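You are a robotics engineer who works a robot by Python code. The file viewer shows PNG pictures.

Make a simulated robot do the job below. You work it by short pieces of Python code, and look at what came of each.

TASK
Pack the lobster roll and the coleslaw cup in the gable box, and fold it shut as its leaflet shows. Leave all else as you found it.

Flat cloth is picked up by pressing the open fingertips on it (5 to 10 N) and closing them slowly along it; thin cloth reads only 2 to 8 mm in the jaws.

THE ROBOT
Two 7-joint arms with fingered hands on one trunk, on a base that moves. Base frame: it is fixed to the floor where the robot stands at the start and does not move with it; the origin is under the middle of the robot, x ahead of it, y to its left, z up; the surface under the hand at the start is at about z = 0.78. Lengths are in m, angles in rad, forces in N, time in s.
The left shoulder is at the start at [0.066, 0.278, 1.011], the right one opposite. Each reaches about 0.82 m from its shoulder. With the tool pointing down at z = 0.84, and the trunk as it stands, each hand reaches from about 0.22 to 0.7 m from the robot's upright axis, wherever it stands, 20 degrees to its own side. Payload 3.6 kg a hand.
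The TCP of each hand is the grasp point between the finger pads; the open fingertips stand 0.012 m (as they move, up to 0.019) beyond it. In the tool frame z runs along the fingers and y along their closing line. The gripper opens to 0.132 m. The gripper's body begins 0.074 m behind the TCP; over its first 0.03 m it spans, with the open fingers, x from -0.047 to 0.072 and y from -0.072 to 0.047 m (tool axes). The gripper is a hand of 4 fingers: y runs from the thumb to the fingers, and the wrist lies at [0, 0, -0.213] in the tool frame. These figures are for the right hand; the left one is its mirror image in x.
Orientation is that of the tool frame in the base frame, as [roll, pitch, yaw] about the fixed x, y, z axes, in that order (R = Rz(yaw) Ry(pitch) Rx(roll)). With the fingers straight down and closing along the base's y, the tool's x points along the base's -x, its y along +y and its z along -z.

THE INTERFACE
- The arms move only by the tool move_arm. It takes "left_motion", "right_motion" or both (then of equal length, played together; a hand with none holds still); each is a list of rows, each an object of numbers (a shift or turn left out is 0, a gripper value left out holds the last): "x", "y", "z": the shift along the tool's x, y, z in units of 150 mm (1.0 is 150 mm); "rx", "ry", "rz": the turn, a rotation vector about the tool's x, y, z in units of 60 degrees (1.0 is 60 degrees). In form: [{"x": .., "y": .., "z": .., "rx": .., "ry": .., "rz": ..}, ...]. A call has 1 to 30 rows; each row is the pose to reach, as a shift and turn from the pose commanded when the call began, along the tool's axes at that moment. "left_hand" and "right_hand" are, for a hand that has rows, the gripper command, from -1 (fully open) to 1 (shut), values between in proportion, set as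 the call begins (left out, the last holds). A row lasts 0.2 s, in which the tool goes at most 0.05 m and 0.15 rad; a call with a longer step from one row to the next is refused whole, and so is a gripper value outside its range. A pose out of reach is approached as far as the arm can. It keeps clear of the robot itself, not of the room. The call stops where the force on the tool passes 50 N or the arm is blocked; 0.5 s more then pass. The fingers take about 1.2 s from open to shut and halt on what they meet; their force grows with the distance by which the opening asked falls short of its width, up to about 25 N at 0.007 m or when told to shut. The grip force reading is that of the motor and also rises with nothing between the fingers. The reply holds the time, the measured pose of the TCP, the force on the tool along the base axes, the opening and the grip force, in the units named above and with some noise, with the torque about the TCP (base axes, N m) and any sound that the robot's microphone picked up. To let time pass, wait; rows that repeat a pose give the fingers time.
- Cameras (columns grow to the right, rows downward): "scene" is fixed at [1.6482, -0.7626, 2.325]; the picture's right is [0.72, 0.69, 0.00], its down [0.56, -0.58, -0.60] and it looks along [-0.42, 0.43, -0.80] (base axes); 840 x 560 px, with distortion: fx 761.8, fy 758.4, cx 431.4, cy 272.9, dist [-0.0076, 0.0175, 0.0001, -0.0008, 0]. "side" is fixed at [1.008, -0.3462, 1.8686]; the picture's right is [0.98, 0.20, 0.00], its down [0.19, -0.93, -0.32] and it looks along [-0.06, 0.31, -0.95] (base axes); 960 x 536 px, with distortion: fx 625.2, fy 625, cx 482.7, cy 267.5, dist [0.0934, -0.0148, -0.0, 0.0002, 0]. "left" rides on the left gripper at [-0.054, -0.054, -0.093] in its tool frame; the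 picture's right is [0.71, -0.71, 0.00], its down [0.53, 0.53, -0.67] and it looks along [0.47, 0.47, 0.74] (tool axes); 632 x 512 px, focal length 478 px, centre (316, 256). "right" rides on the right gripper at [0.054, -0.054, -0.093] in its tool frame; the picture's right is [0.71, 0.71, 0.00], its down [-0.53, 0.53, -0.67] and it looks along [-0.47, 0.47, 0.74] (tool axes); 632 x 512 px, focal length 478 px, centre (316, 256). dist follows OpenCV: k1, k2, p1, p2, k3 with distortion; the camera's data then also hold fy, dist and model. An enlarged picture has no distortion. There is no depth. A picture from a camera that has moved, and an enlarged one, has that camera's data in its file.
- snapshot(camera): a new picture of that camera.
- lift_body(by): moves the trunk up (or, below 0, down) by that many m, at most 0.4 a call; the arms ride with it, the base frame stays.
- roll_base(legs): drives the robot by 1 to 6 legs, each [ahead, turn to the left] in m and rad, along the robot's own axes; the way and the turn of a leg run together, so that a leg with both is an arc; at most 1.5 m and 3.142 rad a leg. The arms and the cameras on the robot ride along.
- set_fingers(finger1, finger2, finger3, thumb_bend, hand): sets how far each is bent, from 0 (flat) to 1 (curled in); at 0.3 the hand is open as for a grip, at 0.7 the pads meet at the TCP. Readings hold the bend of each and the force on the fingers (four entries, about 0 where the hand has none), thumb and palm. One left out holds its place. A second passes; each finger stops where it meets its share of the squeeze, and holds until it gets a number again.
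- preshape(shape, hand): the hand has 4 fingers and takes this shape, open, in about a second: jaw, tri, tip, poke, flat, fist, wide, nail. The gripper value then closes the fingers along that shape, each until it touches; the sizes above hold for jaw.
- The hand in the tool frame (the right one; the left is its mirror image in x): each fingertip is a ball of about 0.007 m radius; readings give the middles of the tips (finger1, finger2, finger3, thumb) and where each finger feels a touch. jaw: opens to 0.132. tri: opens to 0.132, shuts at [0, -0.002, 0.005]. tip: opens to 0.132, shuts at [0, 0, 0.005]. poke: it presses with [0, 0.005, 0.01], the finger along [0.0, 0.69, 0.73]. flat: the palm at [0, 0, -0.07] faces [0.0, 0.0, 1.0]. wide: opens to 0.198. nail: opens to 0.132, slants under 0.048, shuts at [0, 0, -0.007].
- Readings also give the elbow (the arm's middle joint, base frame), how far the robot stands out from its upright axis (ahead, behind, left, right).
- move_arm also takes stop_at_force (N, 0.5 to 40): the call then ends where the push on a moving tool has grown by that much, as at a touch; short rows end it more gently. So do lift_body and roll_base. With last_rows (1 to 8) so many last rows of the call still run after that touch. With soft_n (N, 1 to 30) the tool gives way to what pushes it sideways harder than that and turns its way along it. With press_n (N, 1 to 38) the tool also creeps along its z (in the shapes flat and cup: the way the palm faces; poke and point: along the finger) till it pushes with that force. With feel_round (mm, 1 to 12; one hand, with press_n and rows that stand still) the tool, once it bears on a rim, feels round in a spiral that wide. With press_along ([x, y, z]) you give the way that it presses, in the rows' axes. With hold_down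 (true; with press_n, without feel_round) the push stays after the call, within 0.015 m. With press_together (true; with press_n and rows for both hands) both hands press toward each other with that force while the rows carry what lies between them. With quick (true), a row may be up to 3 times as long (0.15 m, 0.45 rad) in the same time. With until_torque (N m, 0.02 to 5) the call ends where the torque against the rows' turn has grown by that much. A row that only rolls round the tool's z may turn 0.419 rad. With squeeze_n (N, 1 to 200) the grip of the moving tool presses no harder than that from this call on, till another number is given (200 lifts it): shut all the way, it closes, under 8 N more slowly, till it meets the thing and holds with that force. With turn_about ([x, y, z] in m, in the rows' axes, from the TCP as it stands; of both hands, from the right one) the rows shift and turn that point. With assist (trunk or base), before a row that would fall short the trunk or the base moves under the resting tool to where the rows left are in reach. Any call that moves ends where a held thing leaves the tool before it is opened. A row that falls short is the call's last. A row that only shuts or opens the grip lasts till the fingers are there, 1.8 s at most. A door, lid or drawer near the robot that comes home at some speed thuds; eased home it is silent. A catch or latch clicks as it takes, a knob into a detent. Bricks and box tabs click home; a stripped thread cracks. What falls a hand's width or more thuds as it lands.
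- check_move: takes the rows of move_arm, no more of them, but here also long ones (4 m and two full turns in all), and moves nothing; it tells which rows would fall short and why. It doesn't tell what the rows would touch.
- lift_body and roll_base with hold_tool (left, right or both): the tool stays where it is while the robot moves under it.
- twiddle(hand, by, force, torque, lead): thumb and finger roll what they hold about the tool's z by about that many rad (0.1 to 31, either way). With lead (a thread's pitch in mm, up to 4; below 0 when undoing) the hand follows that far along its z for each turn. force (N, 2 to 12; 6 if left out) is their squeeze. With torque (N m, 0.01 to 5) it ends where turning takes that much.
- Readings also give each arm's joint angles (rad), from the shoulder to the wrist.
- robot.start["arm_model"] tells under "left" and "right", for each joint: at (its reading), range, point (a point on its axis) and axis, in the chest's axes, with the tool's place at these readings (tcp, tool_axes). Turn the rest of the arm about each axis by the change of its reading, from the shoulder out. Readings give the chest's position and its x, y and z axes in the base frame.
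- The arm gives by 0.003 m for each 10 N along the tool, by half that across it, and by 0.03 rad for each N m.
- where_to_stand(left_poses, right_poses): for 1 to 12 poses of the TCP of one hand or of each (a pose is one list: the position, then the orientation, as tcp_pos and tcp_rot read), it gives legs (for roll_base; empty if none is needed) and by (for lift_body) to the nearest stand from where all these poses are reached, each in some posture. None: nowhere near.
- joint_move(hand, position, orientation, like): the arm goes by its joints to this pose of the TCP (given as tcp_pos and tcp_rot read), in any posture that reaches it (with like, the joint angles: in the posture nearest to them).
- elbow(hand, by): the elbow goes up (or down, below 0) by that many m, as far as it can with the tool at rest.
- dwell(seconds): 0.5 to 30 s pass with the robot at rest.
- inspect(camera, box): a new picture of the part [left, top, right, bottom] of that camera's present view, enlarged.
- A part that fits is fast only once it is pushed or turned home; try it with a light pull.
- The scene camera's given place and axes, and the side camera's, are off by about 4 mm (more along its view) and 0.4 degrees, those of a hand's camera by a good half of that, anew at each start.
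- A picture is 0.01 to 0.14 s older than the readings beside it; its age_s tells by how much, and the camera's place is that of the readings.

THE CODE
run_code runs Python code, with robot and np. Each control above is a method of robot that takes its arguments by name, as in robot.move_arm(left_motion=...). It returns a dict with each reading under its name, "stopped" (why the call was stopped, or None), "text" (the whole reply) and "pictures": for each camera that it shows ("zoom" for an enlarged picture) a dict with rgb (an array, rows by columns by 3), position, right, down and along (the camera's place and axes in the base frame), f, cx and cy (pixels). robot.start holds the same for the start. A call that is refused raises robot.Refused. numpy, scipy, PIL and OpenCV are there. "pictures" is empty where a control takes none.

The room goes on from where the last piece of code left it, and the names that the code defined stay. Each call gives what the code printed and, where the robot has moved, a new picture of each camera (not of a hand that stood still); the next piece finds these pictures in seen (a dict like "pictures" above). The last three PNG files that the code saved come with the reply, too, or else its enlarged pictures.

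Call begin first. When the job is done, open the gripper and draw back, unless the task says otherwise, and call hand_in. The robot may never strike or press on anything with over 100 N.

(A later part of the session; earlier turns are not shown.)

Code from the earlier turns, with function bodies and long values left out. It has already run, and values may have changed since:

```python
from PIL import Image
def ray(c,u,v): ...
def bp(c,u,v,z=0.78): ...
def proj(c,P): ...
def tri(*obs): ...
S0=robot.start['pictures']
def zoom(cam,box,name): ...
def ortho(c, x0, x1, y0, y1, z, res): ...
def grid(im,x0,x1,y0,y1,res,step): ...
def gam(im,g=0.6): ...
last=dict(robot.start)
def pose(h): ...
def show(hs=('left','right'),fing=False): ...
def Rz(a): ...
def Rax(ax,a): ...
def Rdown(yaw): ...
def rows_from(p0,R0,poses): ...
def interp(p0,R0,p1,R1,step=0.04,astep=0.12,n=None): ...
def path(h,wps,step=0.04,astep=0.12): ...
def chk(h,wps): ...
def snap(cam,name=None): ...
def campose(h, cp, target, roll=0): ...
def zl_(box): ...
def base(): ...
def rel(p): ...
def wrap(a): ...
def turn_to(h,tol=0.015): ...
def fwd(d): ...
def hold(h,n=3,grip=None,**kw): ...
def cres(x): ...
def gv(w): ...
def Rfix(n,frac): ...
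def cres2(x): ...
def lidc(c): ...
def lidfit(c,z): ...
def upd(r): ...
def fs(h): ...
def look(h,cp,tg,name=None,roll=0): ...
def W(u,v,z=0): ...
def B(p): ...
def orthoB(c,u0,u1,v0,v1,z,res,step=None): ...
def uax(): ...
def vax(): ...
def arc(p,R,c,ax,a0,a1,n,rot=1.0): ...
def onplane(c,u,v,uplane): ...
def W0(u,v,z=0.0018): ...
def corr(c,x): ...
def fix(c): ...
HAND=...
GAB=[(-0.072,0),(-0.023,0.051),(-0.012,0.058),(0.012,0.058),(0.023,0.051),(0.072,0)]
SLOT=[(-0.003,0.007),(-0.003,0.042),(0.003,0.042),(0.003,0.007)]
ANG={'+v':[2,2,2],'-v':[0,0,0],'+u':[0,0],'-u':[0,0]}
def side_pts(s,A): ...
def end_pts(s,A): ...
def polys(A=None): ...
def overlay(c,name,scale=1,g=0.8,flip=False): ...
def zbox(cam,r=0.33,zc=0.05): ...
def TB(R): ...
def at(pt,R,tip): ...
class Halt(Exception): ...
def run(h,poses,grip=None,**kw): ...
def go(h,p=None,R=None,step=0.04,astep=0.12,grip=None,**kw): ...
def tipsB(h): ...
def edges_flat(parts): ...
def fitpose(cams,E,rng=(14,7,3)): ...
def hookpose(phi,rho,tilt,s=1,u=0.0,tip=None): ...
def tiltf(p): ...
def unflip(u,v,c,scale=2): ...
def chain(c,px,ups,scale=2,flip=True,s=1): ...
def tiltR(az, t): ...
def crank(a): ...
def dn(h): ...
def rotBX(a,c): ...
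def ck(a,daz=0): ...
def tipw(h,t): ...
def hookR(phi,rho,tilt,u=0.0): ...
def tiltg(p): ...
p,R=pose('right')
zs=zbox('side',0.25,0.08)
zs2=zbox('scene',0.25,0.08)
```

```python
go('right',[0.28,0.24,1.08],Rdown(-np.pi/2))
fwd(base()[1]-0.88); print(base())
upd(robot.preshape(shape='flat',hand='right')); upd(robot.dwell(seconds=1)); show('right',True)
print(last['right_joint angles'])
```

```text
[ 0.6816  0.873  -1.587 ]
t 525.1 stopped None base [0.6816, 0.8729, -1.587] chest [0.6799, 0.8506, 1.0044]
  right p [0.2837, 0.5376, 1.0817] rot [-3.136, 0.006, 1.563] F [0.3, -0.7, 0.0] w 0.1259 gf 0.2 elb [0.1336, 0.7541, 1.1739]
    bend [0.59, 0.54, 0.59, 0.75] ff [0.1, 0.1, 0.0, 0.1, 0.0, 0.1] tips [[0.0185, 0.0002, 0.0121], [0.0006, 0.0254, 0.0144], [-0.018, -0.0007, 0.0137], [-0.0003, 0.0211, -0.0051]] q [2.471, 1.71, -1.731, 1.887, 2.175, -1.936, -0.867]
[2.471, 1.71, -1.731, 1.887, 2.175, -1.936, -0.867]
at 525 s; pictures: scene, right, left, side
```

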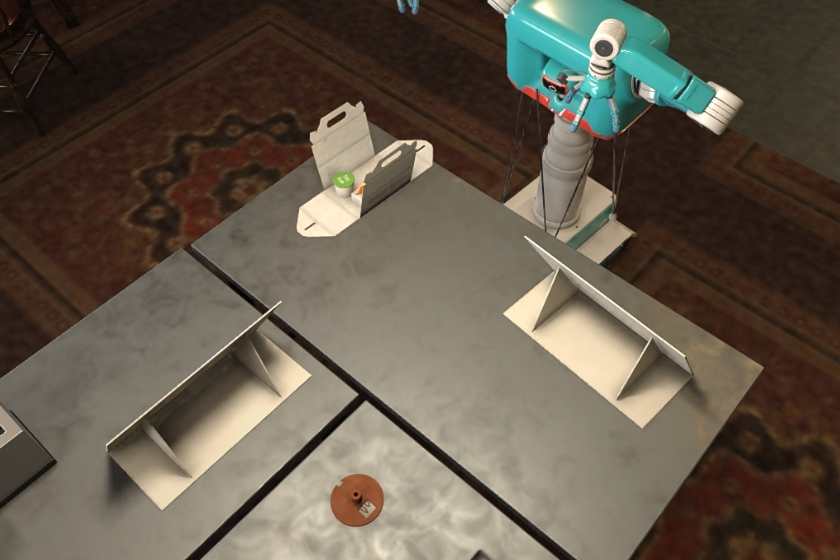

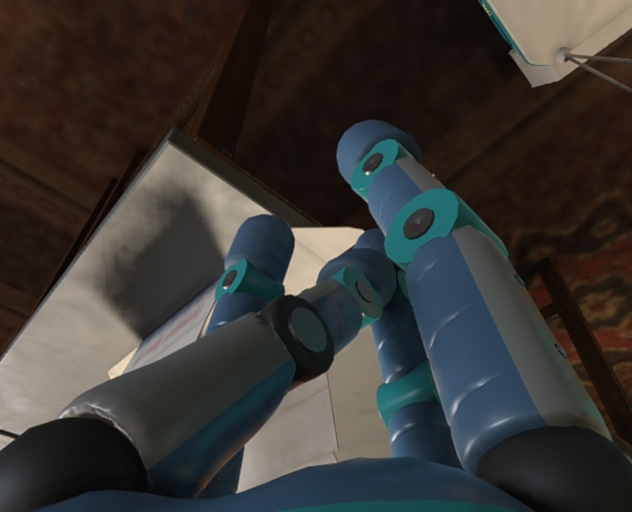

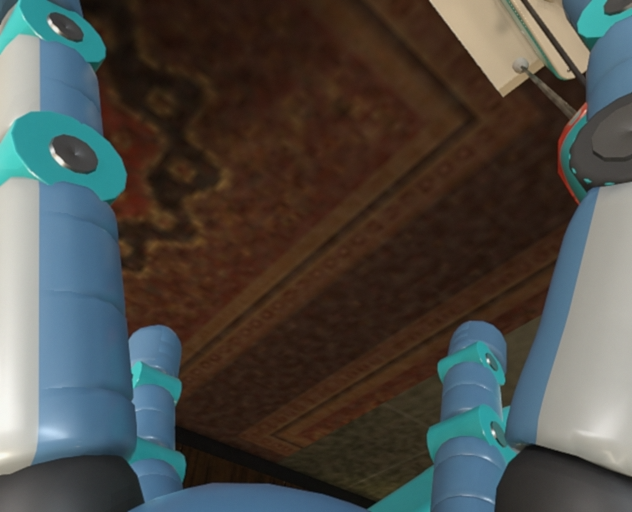

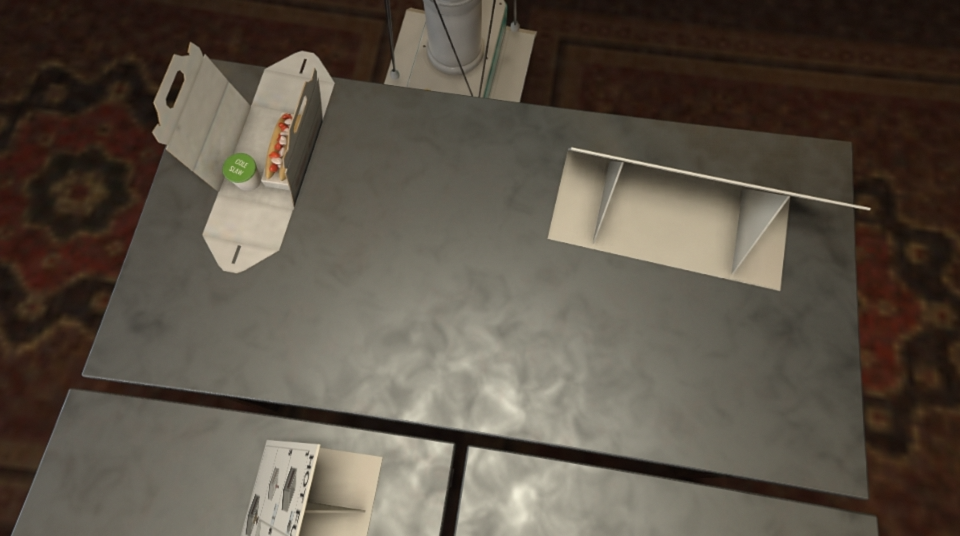

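```python
zs=zbox('scene'); zs2=zbox('side')
overlay(zs,'a.png',1); overlay(zs2,'b.png',1)
snap('scene','c.png')
print(last['text'])
```

```text
taken
at 525 s; pictures: a.png, b.png, c.png
```

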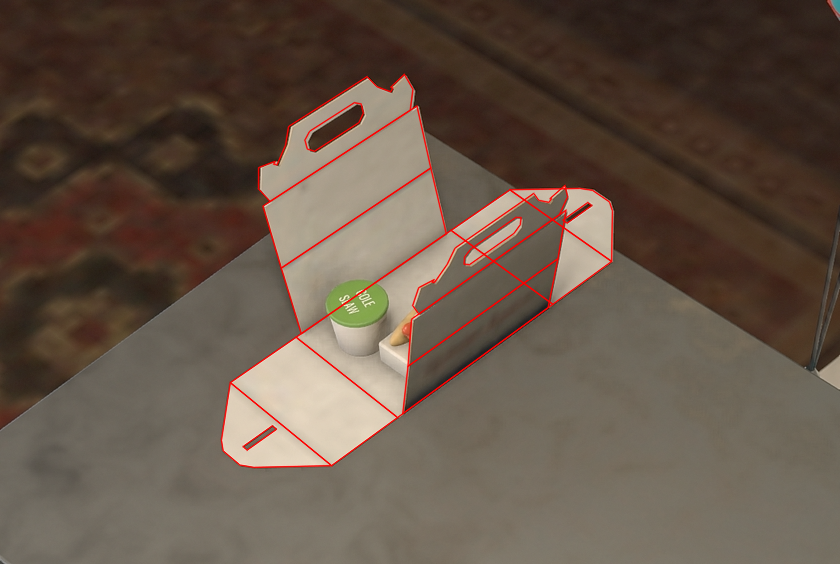

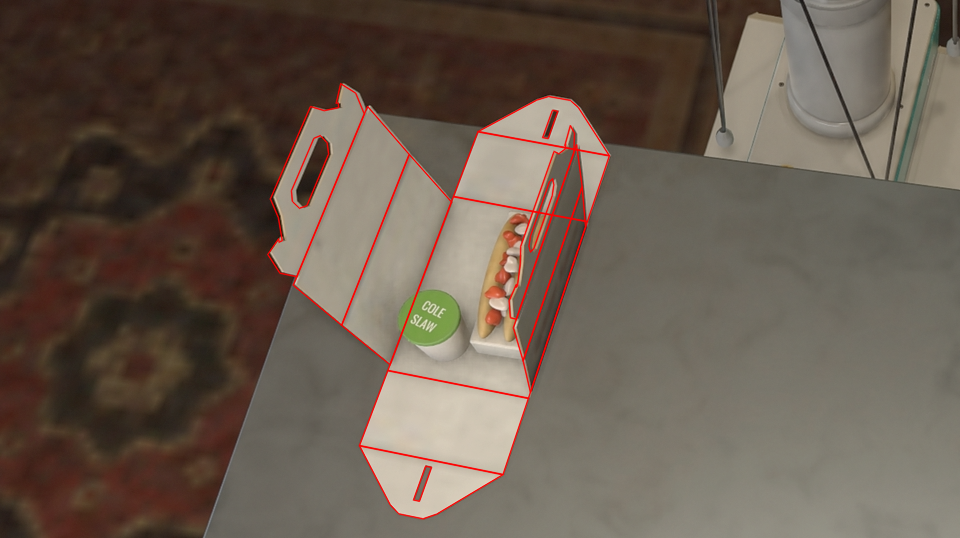

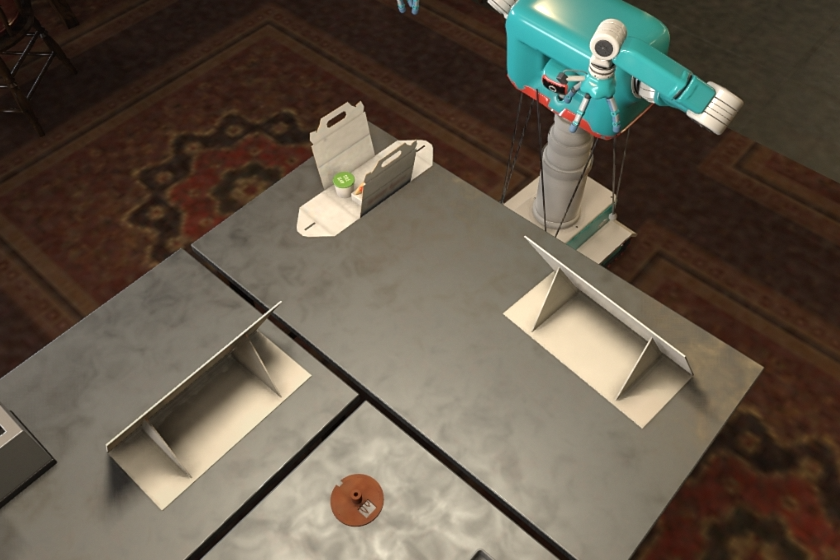

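```python
show(fing=True)
am=robot.start['arm_model']
for h in ('left','right'):
    print(h)
    for k,v in am[h].items(): print('  ',k,v)
def Rfork(beta,pitch=0):
    # tool z along +u, tool y (thumb->finger) at angle beta (deg) from up toward +v
    b=np.radians(beta); z=uax(); y=np.cos(b)*np.array([0,0,1.])+np.sin(b)*vax(); x=np.cross(y,z)
    return np.stack([x,y,z],1)
print(uax(),vax())
print(HAND,GAB,SLOT)
```

```text
t 525.1 stopped None base [0.6816, 0.8729, -1.587] chest [0.6799, 0.8506, 1.0044]
  left p [0.9295, 0.5262, 1.0795] rot [-3.134, 0.003, 1.561] F [0.5, 0.3, -0.6] w 0.1314 gf 0.1 elb [1.1748, 0.6387, 1.1732]
    bend [0.28, 0.3, 0.28, 0.29] ff [0.1, 0.0, 0.0, 0.0, 0.1, 0.0] tips [[-0.0726, 0.0005, 0.0064], [0.0005, 0.0734, 0.005], [0.0729, 0.0001, 0.0075], [0.0005, -0.073, 0.005]] q [2.032, 1.361, -1.08, 1.955, -0.89, 1.925, -0.347]
  right p [0.2837, 0.5376, 1.0817] rot [-3.136, 0.006, 1.563] F [0.3, -0.7, 0.0] w 0.1259 gf 0.2 elb [0.1336, 0.7541, 1.1739]
    bend [0.59, 0.54, 0.59, 0.75] ff [0.1, 0.1, 0.0, 0.1, 0.0, 0.1] tips [[0.0185, 0.0002, 0.0121], [0.0006, 0.0254, 0.0144], [-0.018, -0.0007, 0.0137], [-0.0003, 0.0211, -0.0051]] q [2.471, 1.71, -1.731, 1.887, 2.175, -1.936, -0.867]
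left
   at [1.41965, 1.21039, -0.69063, 1.85668, -1.34495, 2.01079, -0.54576]
   range [[-1.15192, 2.96706], [-0.40143, 2.56563], [-2.56563, 2.56563], [0.03491, 2.51327], [-2.86234, 2.86234], [-2.00713, 2.00713], [-3.00197, 3.00197]]
   point [[0.0188, 0.2145, 0.0014], [0.0386, 0.2775, 0.0177], [0.0954, 0.3507, 0.0314], [0.2456, 0.5047, 0.079], [0.3061, 0.4505, 0.1316], [0.3877, 0.2991, 0.2251], [0.3941, 0.2991, 0.1705]]
   axis [[0.0003, -0.9553, -0.2956], [0.1496, -0.2922, 0.9446], [-0.6062, -0.7818, -0.1458], [0.5068, -0.2385, -0.8284], [-0.417, 0.7732, -0.4778], [0.8488, 0.5192, 0.0994], [-0.1163, 0.0, 0.9932]]
   slides [False, False, False, False, False, False, False]
   tcp [0.4125, 0.2991, 0.0137]
   tool_axes [[-0.9932, -0.0001, -0.1163], [-0.0001, 1.0, 0.0], [0.1163, 0.0, -0.9932]]
right
   at [1.88583, 0.60179, -0.93532, 1.33989, 1.75964, -2.01079, -0.33999]
   range [[-1.15192, 2.96706], [-0.40143, 2.56563], [-2.56563, 2.56563], [0.03491, 2.51327], [-2.86234, 2.86234], [-2.00713, 2.00713], [-3.00197, 3.00197]]
   point [[0.0188, -0.2146, 0.0014], [0.0379, -0.2749, 0.0266], [0.1228, -0.2933, 0.0613], [0.3222, -0.3093, 0.1536], [0.3707, -0.2424, 0.2038], [0.4196, -0.0753, 0.2935], [0.426, -0.0753, 0.2388]]
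   axis [[-0.0003, -0.9554, 0.2955], [0.3108, -0.2809, -0.908], [0.9074, -0.1966, 0.3714], [-0.418, -0.3315, 0.8458], [0.2496, 0.8533, 0.4578], [0.9364, -0.3331, 0.1103], [0.1168, -0.0004, -0.9932]]
   slides [False, False, False, False, False, False, False]
   tcp [0.4444, -0.0754, 0.082]
   tool_axes [[-0.9932, -0.0004, -0.1168], [-0.0004, 1.0, -0.0005], [0.1168, -0.0004, -0.9932]]
[-0.0037 -1.      0.    ] [ 1.     -0.0037  0.    ]
[(-0.086, 0), (-0.094, 0.019), (-0.088, 0.039), (-0.07, 0.035), (-0.072, 0.033), (-0.069, 0.0305), (-0.055, 0.044), (-0.047, 0.0595), (0.047, 0.0595), (0.055, 0.044), (0.069, 0.0305), (0.072, 0.033), (0.07, 0.035), (0.088, 0.039), (0.094, 0.019), (0.086, 0)] [(-0.072, 0), (-0.023, 0.051), (-0.012, 0.058), (0.012, 0.058), (0.023, 0.051), (0.072, 0)] [(-0.003, 0.007), (-0.003, 0.042), (0.003, 0.042), (0.003, 0.007)]
at 525 s; pictures: none, as the robot has not moved
```

```python
print({k:last[k] for k in last if 'chest' in k})
def FK(h,q):
    m=am[h]; pts=[np.array(p,float) for p in m['point']]; axs=[np.array(a,float) for a in m['axis']]
    p=np.array(m['tcp'],float); R=np.array(m['tool_axes'],float).T
    for i in range(7):
        Q=Rax(axs[i],q[i]-m['at'][i]); o=pts[i]
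        for j in range(i+1,7): pts[j]=o+Q@(pts[j]-o); axs[j]=Q@axs[j]
        p=o+Q@(p-o); R=Q@R
    return p,R,pts
for h in ('right','left'):
    p,R,pts=FK(h,last[h+'_joint angles']); print(p,R.round(2))
for b in (90,40,0,-50,130,190,230):
    print('--- right beta',b)
    wps=[(W(-0.16,-0.10,0.2),Rfork(90))]
    for bb in np.linspace(90,b,3)[1:]: wps.append((W(-0.10,-0.10,0.16),Rfork(bb)))
    r=chk('right',wps)
```

```text
{'chest position': [0.6799, 0.8506, 1.0044], 'chest axes': [[-0.0144, -0.9939, -0.1096], [0.9999, -0.0145, 0.0], [-0.0016, -0.1096, 0.994]]}
[ 0.3078 -0.3914  0.1107] [[-0.99 -0.01  0.11]
 [-0.01  1.   -0.  ]
 [-0.11 -0.01 -0.99]]
[0.3087 0.2552 0.1107] [[-0.99 -0.    0.11]
 [-0.    1.   -0.  ]
 [-0.11 -0.01 -0.99]]
--- right beta 90
every row is in reach
right fingertips at the last pose, as now bent (base frame): [[0.395, 0.246, 0.919], [0.421, 0.244, 0.937], [0.395, 0.245, 0.955], [0.416, 0.263, 0.937]]
--- right beta 40
every row is in reach
right fingertips at the last pose, as now bent (base frame): [[0.409, 0.246, 0.925], [0.412, 0.244, 0.957], [0.381, 0.246, 0.948], [0.408, 0.263, 0.953]]
--- right beta 0
every row is in reach
right fingertips at the last pose, as now bent (base frame): [[0.413, 0.245, 0.937], [0.395, 0.244, 0.963], [0.377, 0.246, 0.937], [0.395, 0.263, 0.958]]
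--- right beta -50
every row is in reach
right fingertips at the last pose, as now bent (base frame): [[0.406, 0.245, 0.951], [0.375, 0.245, 0.954], [0.383, 0.246, 0.923], [0.379, 0.264, 0.95]]
--- right beta 130
every row is in reach
right fingertips at the last pose, as now bent (base frame): [[0.383, 0.246, 0.923], [0.415, 0.245, 0.92], [0.406, 0.245, 0.951], [0.411, 0.264, 0.923]]
--- right beta 190
every row is in reach
right fingertips at the last pose, as now bent (base frame): [[0.377, 0.246, 0.94], [0.39, 0.245, 0.911], [0.413, 0.245, 0.934], [0.391, 0.264, 0.916]]
--- right beta 230
every row is in reach
right fingertips at the last pose, as now bent (base frame): [[0.383, 0.246, 0.951], [0.375, 0.245, 0.92], [0.406, 0.246, 0.923], [0.379, 0.264, 0.923]]
at 525 s; pictures: scene, side
```

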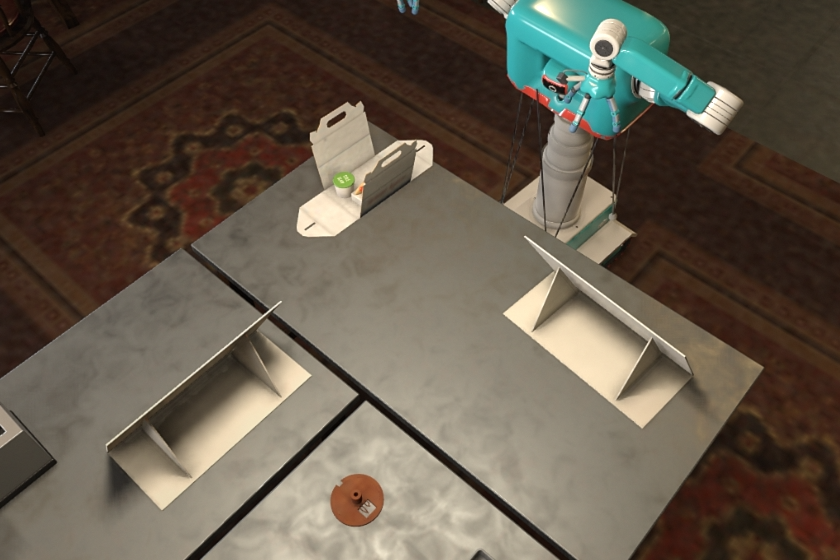

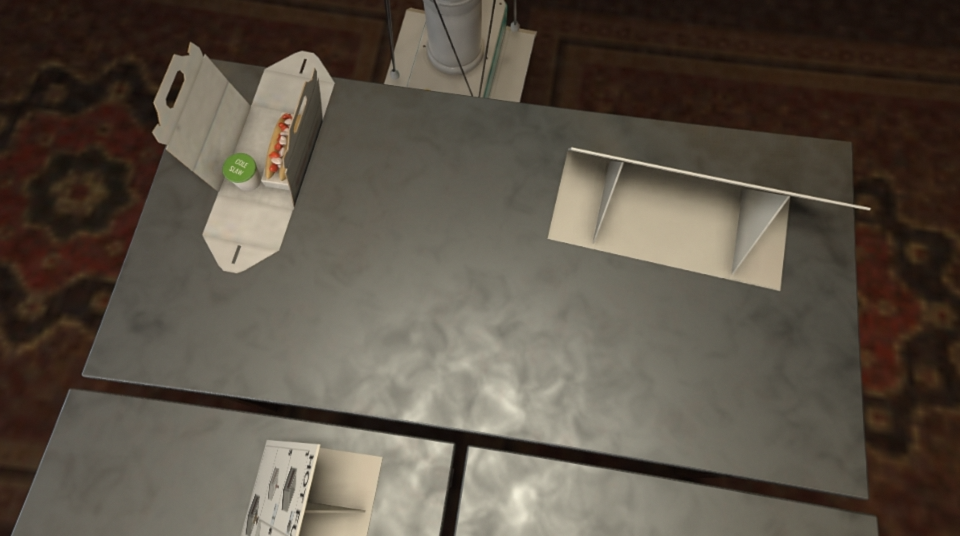

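```python
upd(robot.preshape(shape='tip',hand='right'))
go('right',W(-0.19,-0.10,0.22),Rfork(90),grip=gv(0.03)); hold('right',5)
show('right',True)
def zpt(cam,P,r,name=None):
    c=fix(S0[cam]); m=proj(c,P)[0]; h=r*c['f']/((P-c['position'])@c['along']); H,Wd=c['rgb'].shape[:2]
    b=[max(0,m[0]-h),max(0,m[1]-h*0.7),min(Wd,m[0]+h),min(H,m[1]+h*0.7)]
    z=robot.inspect(camera=cam,box=[int(v) for v in b])['pictures']['zoom']
    if name: Image.fromarray(gam(z['rgb'],0.7)).save(name)
    return z
p,R=pose('right')
z1=zpt('scene',p-R[:,2]*0.04,0.17,'a.png')
snap('right','b.png')
```

```text
t 530.8 stopped None base [0.6816, 0.8729, -1.587] chest [0.6799, 0.8505, 1.0045]
  right p [0.394, 0.3483, 0.9969] rot [2.259, 1.568, 0.681] F [-0.3, -0.4, 0.0] w 0.0293 gf 0.0 elb [0.1948, 0.6436, 1.1926]
    bend [0.06, 0.61, 0.05, 0.61] ff [0.1, 0.0, 0.0, 0.0, 0.0, 0.1] tips [[0.0957, 0.0004, -0.0097], [0.0, 0.0209, 0.0048], [-0.0961, 0.0003, -0.0092], [-0.0001, -0.0213, 0.0051]] q [2.285, 1.292, -2.414, 2.459, -0.126, -1.381, 0.752]
at 531 s; pictures: scene, right, side, a.png, b.png
```

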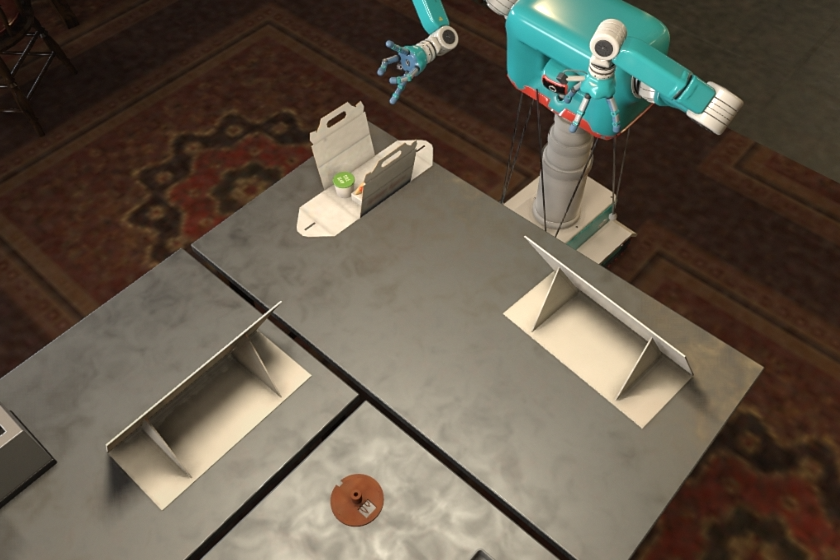

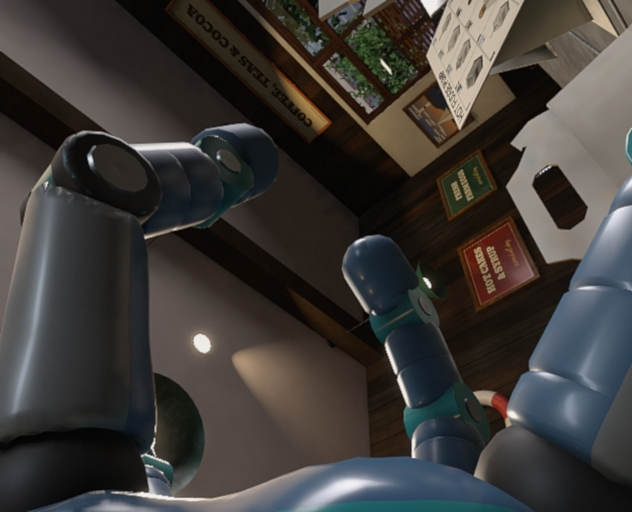

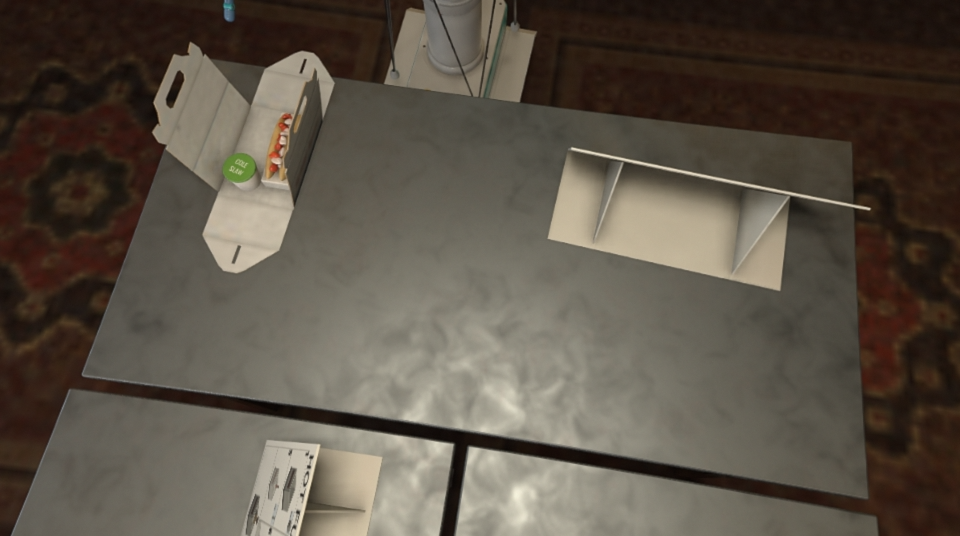

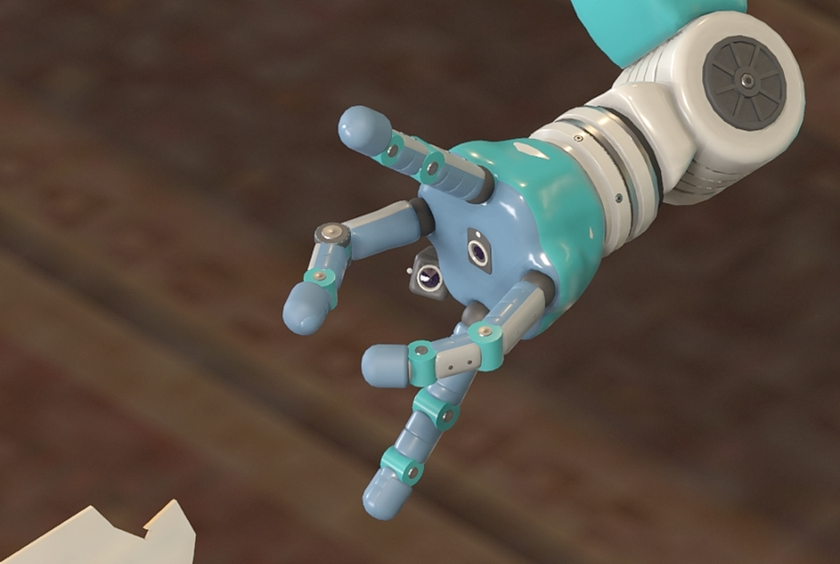

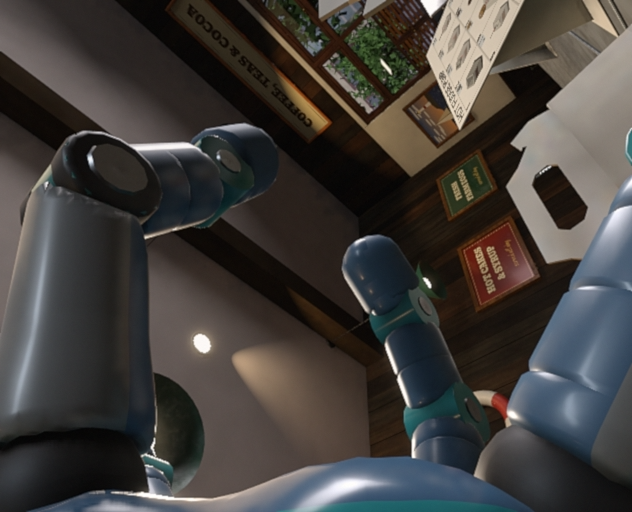

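```python
c=fix(z1); p,R=pose('right')
for n,(u,v),dz in (('f2tip',(383,366),0),('f2dj',(421,350),0.007),('f2mj',(485,331),0.007),('f2base',(540,288),0),('thtip',(303,314),0),('thdj',(320,276),0.007),('thmj',(331,233),0.007),('thbase',(422,214),0)):
    P=bp(c,u,v,p[2]+dz); print(n,(R.T@(P-p)).round(4))
```

```text
f2tip [0.     0.0262 0.0071]
f2dj [-0.0069  0.0364 -0.0053]
f2mj [-0.0068  0.0466 -0.0324]
f2base [ 0.0002  0.0365 -0.0743]
thtip [-0.0001 -0.0221  0.0075]
thdj [-0.007  -0.0284 -0.0087]
thmj [-0.007  -0.046  -0.0315]
thbase [ 0.0001 -0.0346 -0.0736]
at 531 s; pictures: none, as the robot has not moved
```

```python
hold('right',4,grip=gv(0.04)); hold('right',4,grip=gv(0.033))
tp=np.array(last['right_fingertips']); print(tp)
TS,TP=tp[3].copy(),tp[1].copy()
def e2(a): a=np.radians(a); return np.array([np.cos(a),np.sin(a)])
def forkpose(s,S2,P2,uS,tilt=30,ts=None):
    # S2,P2: (|v|,z) of thumb tip and the way to finger tip
    d=P2-S2; beta=np.degrees(np.arctan2(s*d[0],d[1])); R=Rfork(beta)@Rax([1,0,0],np.radians(tilt))
    return at(W(uS,s*S2[0],S2[1]),R,TS if ts is None else ts),R
def fork2(c,ab,sg,th,dp,D,gap=0.008,gapp=None):
    # crease c, base panel direction ab (deg, toward crease), sg=-1 fold outward, +1 inward
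    gapp=gap if gapp is None else gapp
    am_=ab+sg*th
    P2=c+dp*e2(am_)-gapp*e2(am_+sg*90)
    S0_=c+gap*e2(ab+sg*90); eb=-e2(ab); q=P2-S0_; b=q@eb
    ds=b+np.sqrt(max(D*D-(q@q-b*b),0))
    return S0_+ds*eb,P2,ds
Dp=np.linalg.norm(TP-TS)*np.cos(np.radians(30)); print(Dp)
cH=side_pts(-1,ANG['-v'])[2]; print(cH)
def dpf(th): return np.interp(th,[0,40,70,115],[0.026,0.030,0.035,0.042])
for th in (0,20,40,60,80,100,115):
    S2,P2,ds=fork2(cH,80,-1,th,dpf(th),Dp); print(th,S2,P2,round(ds,4))
S2,P2,ds=fork2(cH,80,-1,0,0.022,Dp,0.014); print(S2,P2,ds)
pre=forkpose(-1,S2,P2,-0.14); ins=forkpose(-1,S2,P2,-0.072)
wps=[pre,ins]+[forkpose(-1,*fork2(cH,80,-1,th,dpf(th),Dp)[:2],-0.072) for th in (0,40,80,115)]
chk('right',wps)
```

```text
[[ 0.0957  0.0004 -0.0097]
 [ 0.0001  0.0228  0.0053]
 [-0.0921 -0.0001 -0.0059]
 [-0.0005 -0.0229  0.0045]]
0.03958683493284101
[0.0995 0.149 ]
0 [0.1056 0.1375] [0.0961 0.176 ] 0.0102
20 [0.1056 0.1376] [0.1066 0.1772] 0.0101
40 [0.1054 0.1366] [0.1173 0.1744] 0.0111
60 [0.1052 0.1355] [0.1281 0.1679] 0.0122
80 [0.1047 0.1327] [0.136 0.157] 0.0151
100 [0.1036 0.1262] [0.1395 0.1429] 0.0217
115 [0.1019 0.1164] [0.1385 0.1314] 0.0317
[0.1122 0.1406] [0.0895 0.1731] 0.005984236634219597
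every row is in reach
right fingertips at the last pose, as now bent (base frame): [[0.406, 0.231, 0.995], [0.358, 0.208, 0.911], [0.336, 0.229, 0.82], [0.395, 0.231, 0.896]]
at 533 s; pictures: scene, side
```

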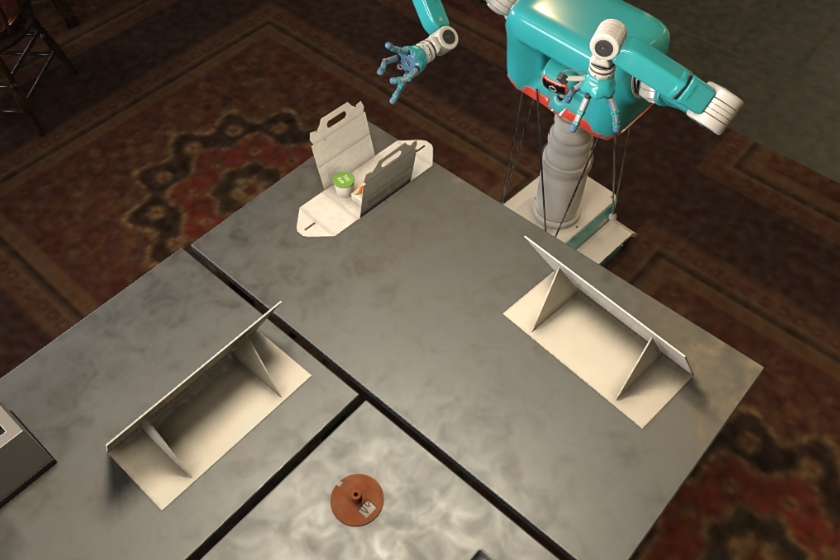

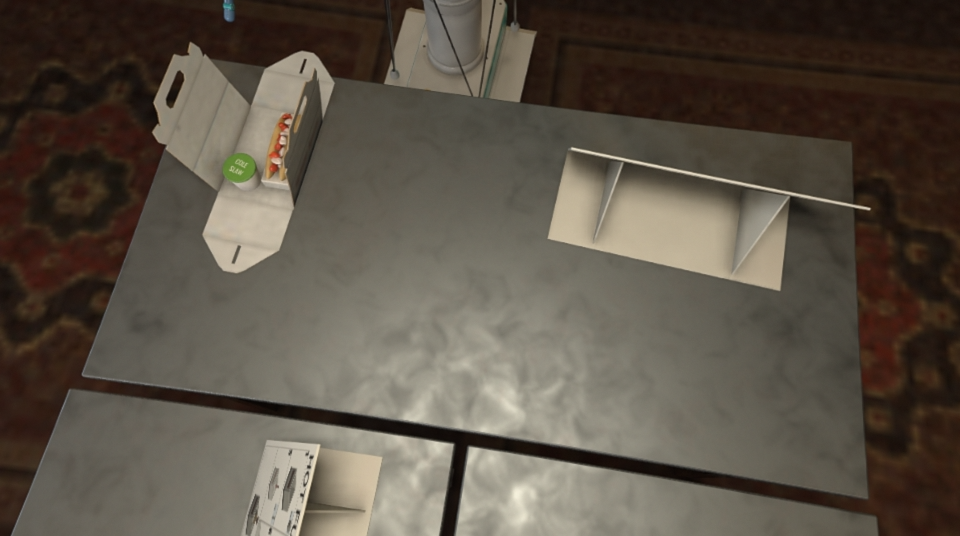

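```python
S2,P2,ds=fork2(cH,80,-1,0,0.023,Dp,0.013)
go('right',*forkpose(-1,S2,P2,-0.17))
go('right',*forkpose(-1,S2,P2,-0.135),step=0.015)
print(tipsB('right'))
c=snap('right'); overlay(c,'a.png',1.5)
z1=zpt('scene',W(-0.08,-0.1,0.15),0.16); overlay(z1,'b.png')
z2=zpt('side',W(-0.08,-0.1,0.15),0.16); overlay(z2,'c.png')
```

```text
[[-0.1354 -0.013   0.1153]
 [-0.1112 -0.0888  0.1747]
 [-0.131  -0.1757  0.2097]
 [-0.1347 -0.1095  0.1414]]
at 537 s; pictures: scene, right, side, a.png, b.png, c.png
```

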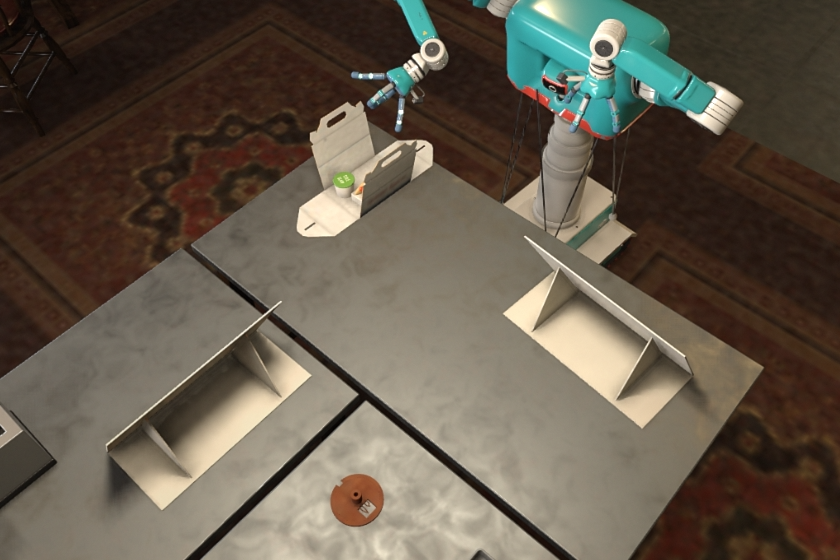

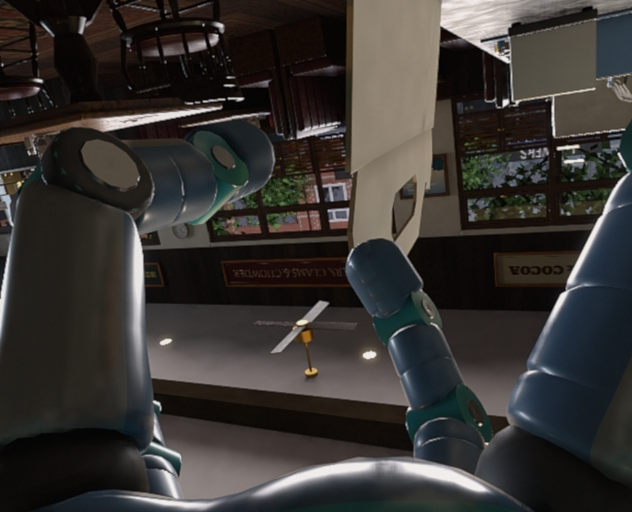

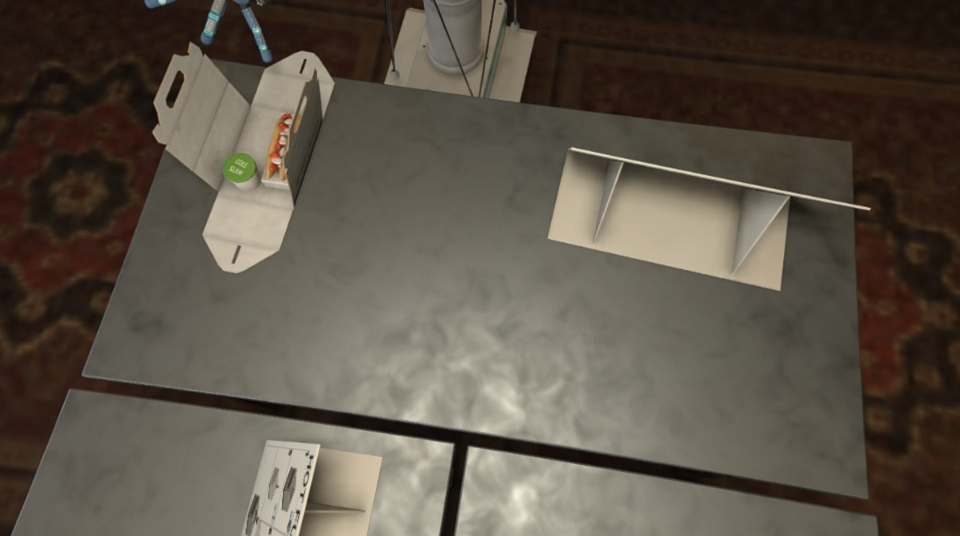

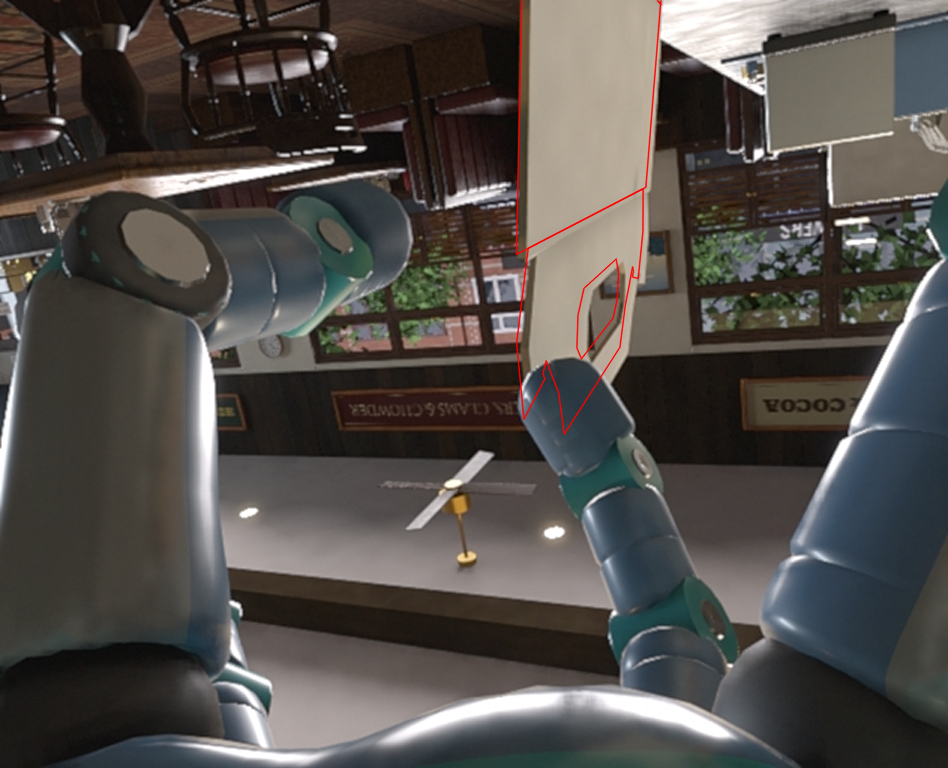

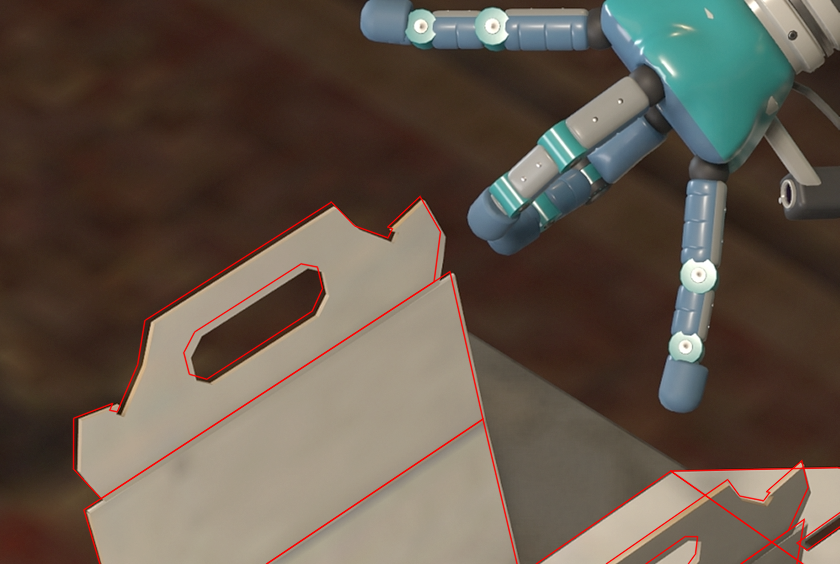

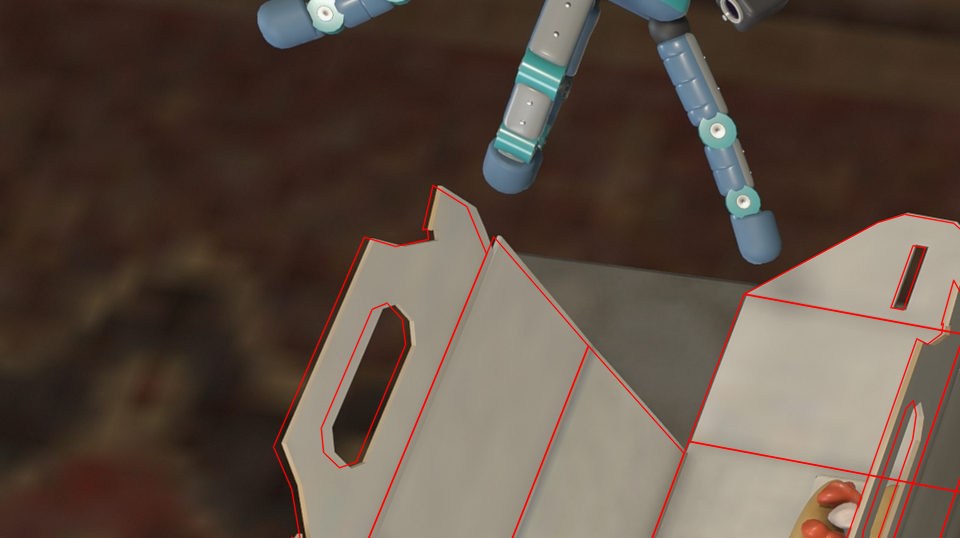

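```python
go('right',*forkpose(-1,S2,P2,-0.074),step=0.008); fs('right')
cH=cH+np.array([-0.001,0]); 
def foldpath(h,s,c,ab,sg,ths,dpf,uS,tilt=30,**kw):
    p0,R0=pose(h); ps=[]
    for th in ths:
        S2,P2,ds=fork2(c,ab,sg,th,dpf(th),Dp); p,R=forkpose(s,S2,P2,uS,tilt)
        ps+=interp(p0,R0,p,R,0.004,0.05); p0,R0=p,R
    return run(h,ps,**kw)
foldpath('right',-1,cH,80,-1,np.arange(0,51,5),dpf,-0.074); hold('right',3); fs('right')
print(tipsB('right'))
ANG['-v']=[79.5,80,30]
c=snap('right'); overlay(c,'a.png',1.5)
z1=zpt('scene',W(-0.02,-0.05,0.10),0.22); overlay(z1,'b.png')
```

```text
right w 0.0324 ff [0.1, 0.1, 0.0, 0.0, 0.0, 0.0] touch None F [-0.2, -0.1, 0.3]
    right w 0.0321 ff [0.1, 2.6, 0.0, 0.1, 3.4, 0.0] touch [None, [-0.0052, 0.0176, 0.0033], None, [0.0049, -0.0215, 0.0052]] F [-0.17, 0.84, 0.16]
[[-0.0712 -0.0329  0.1975]
 [-0.0529 -0.1211  0.1694]
 [-0.0714 -0.1998  0.1185]
 [-0.0727 -0.1051  0.1364]]
at 546 s; pictures: scene, right, side, a.png, b.png
```

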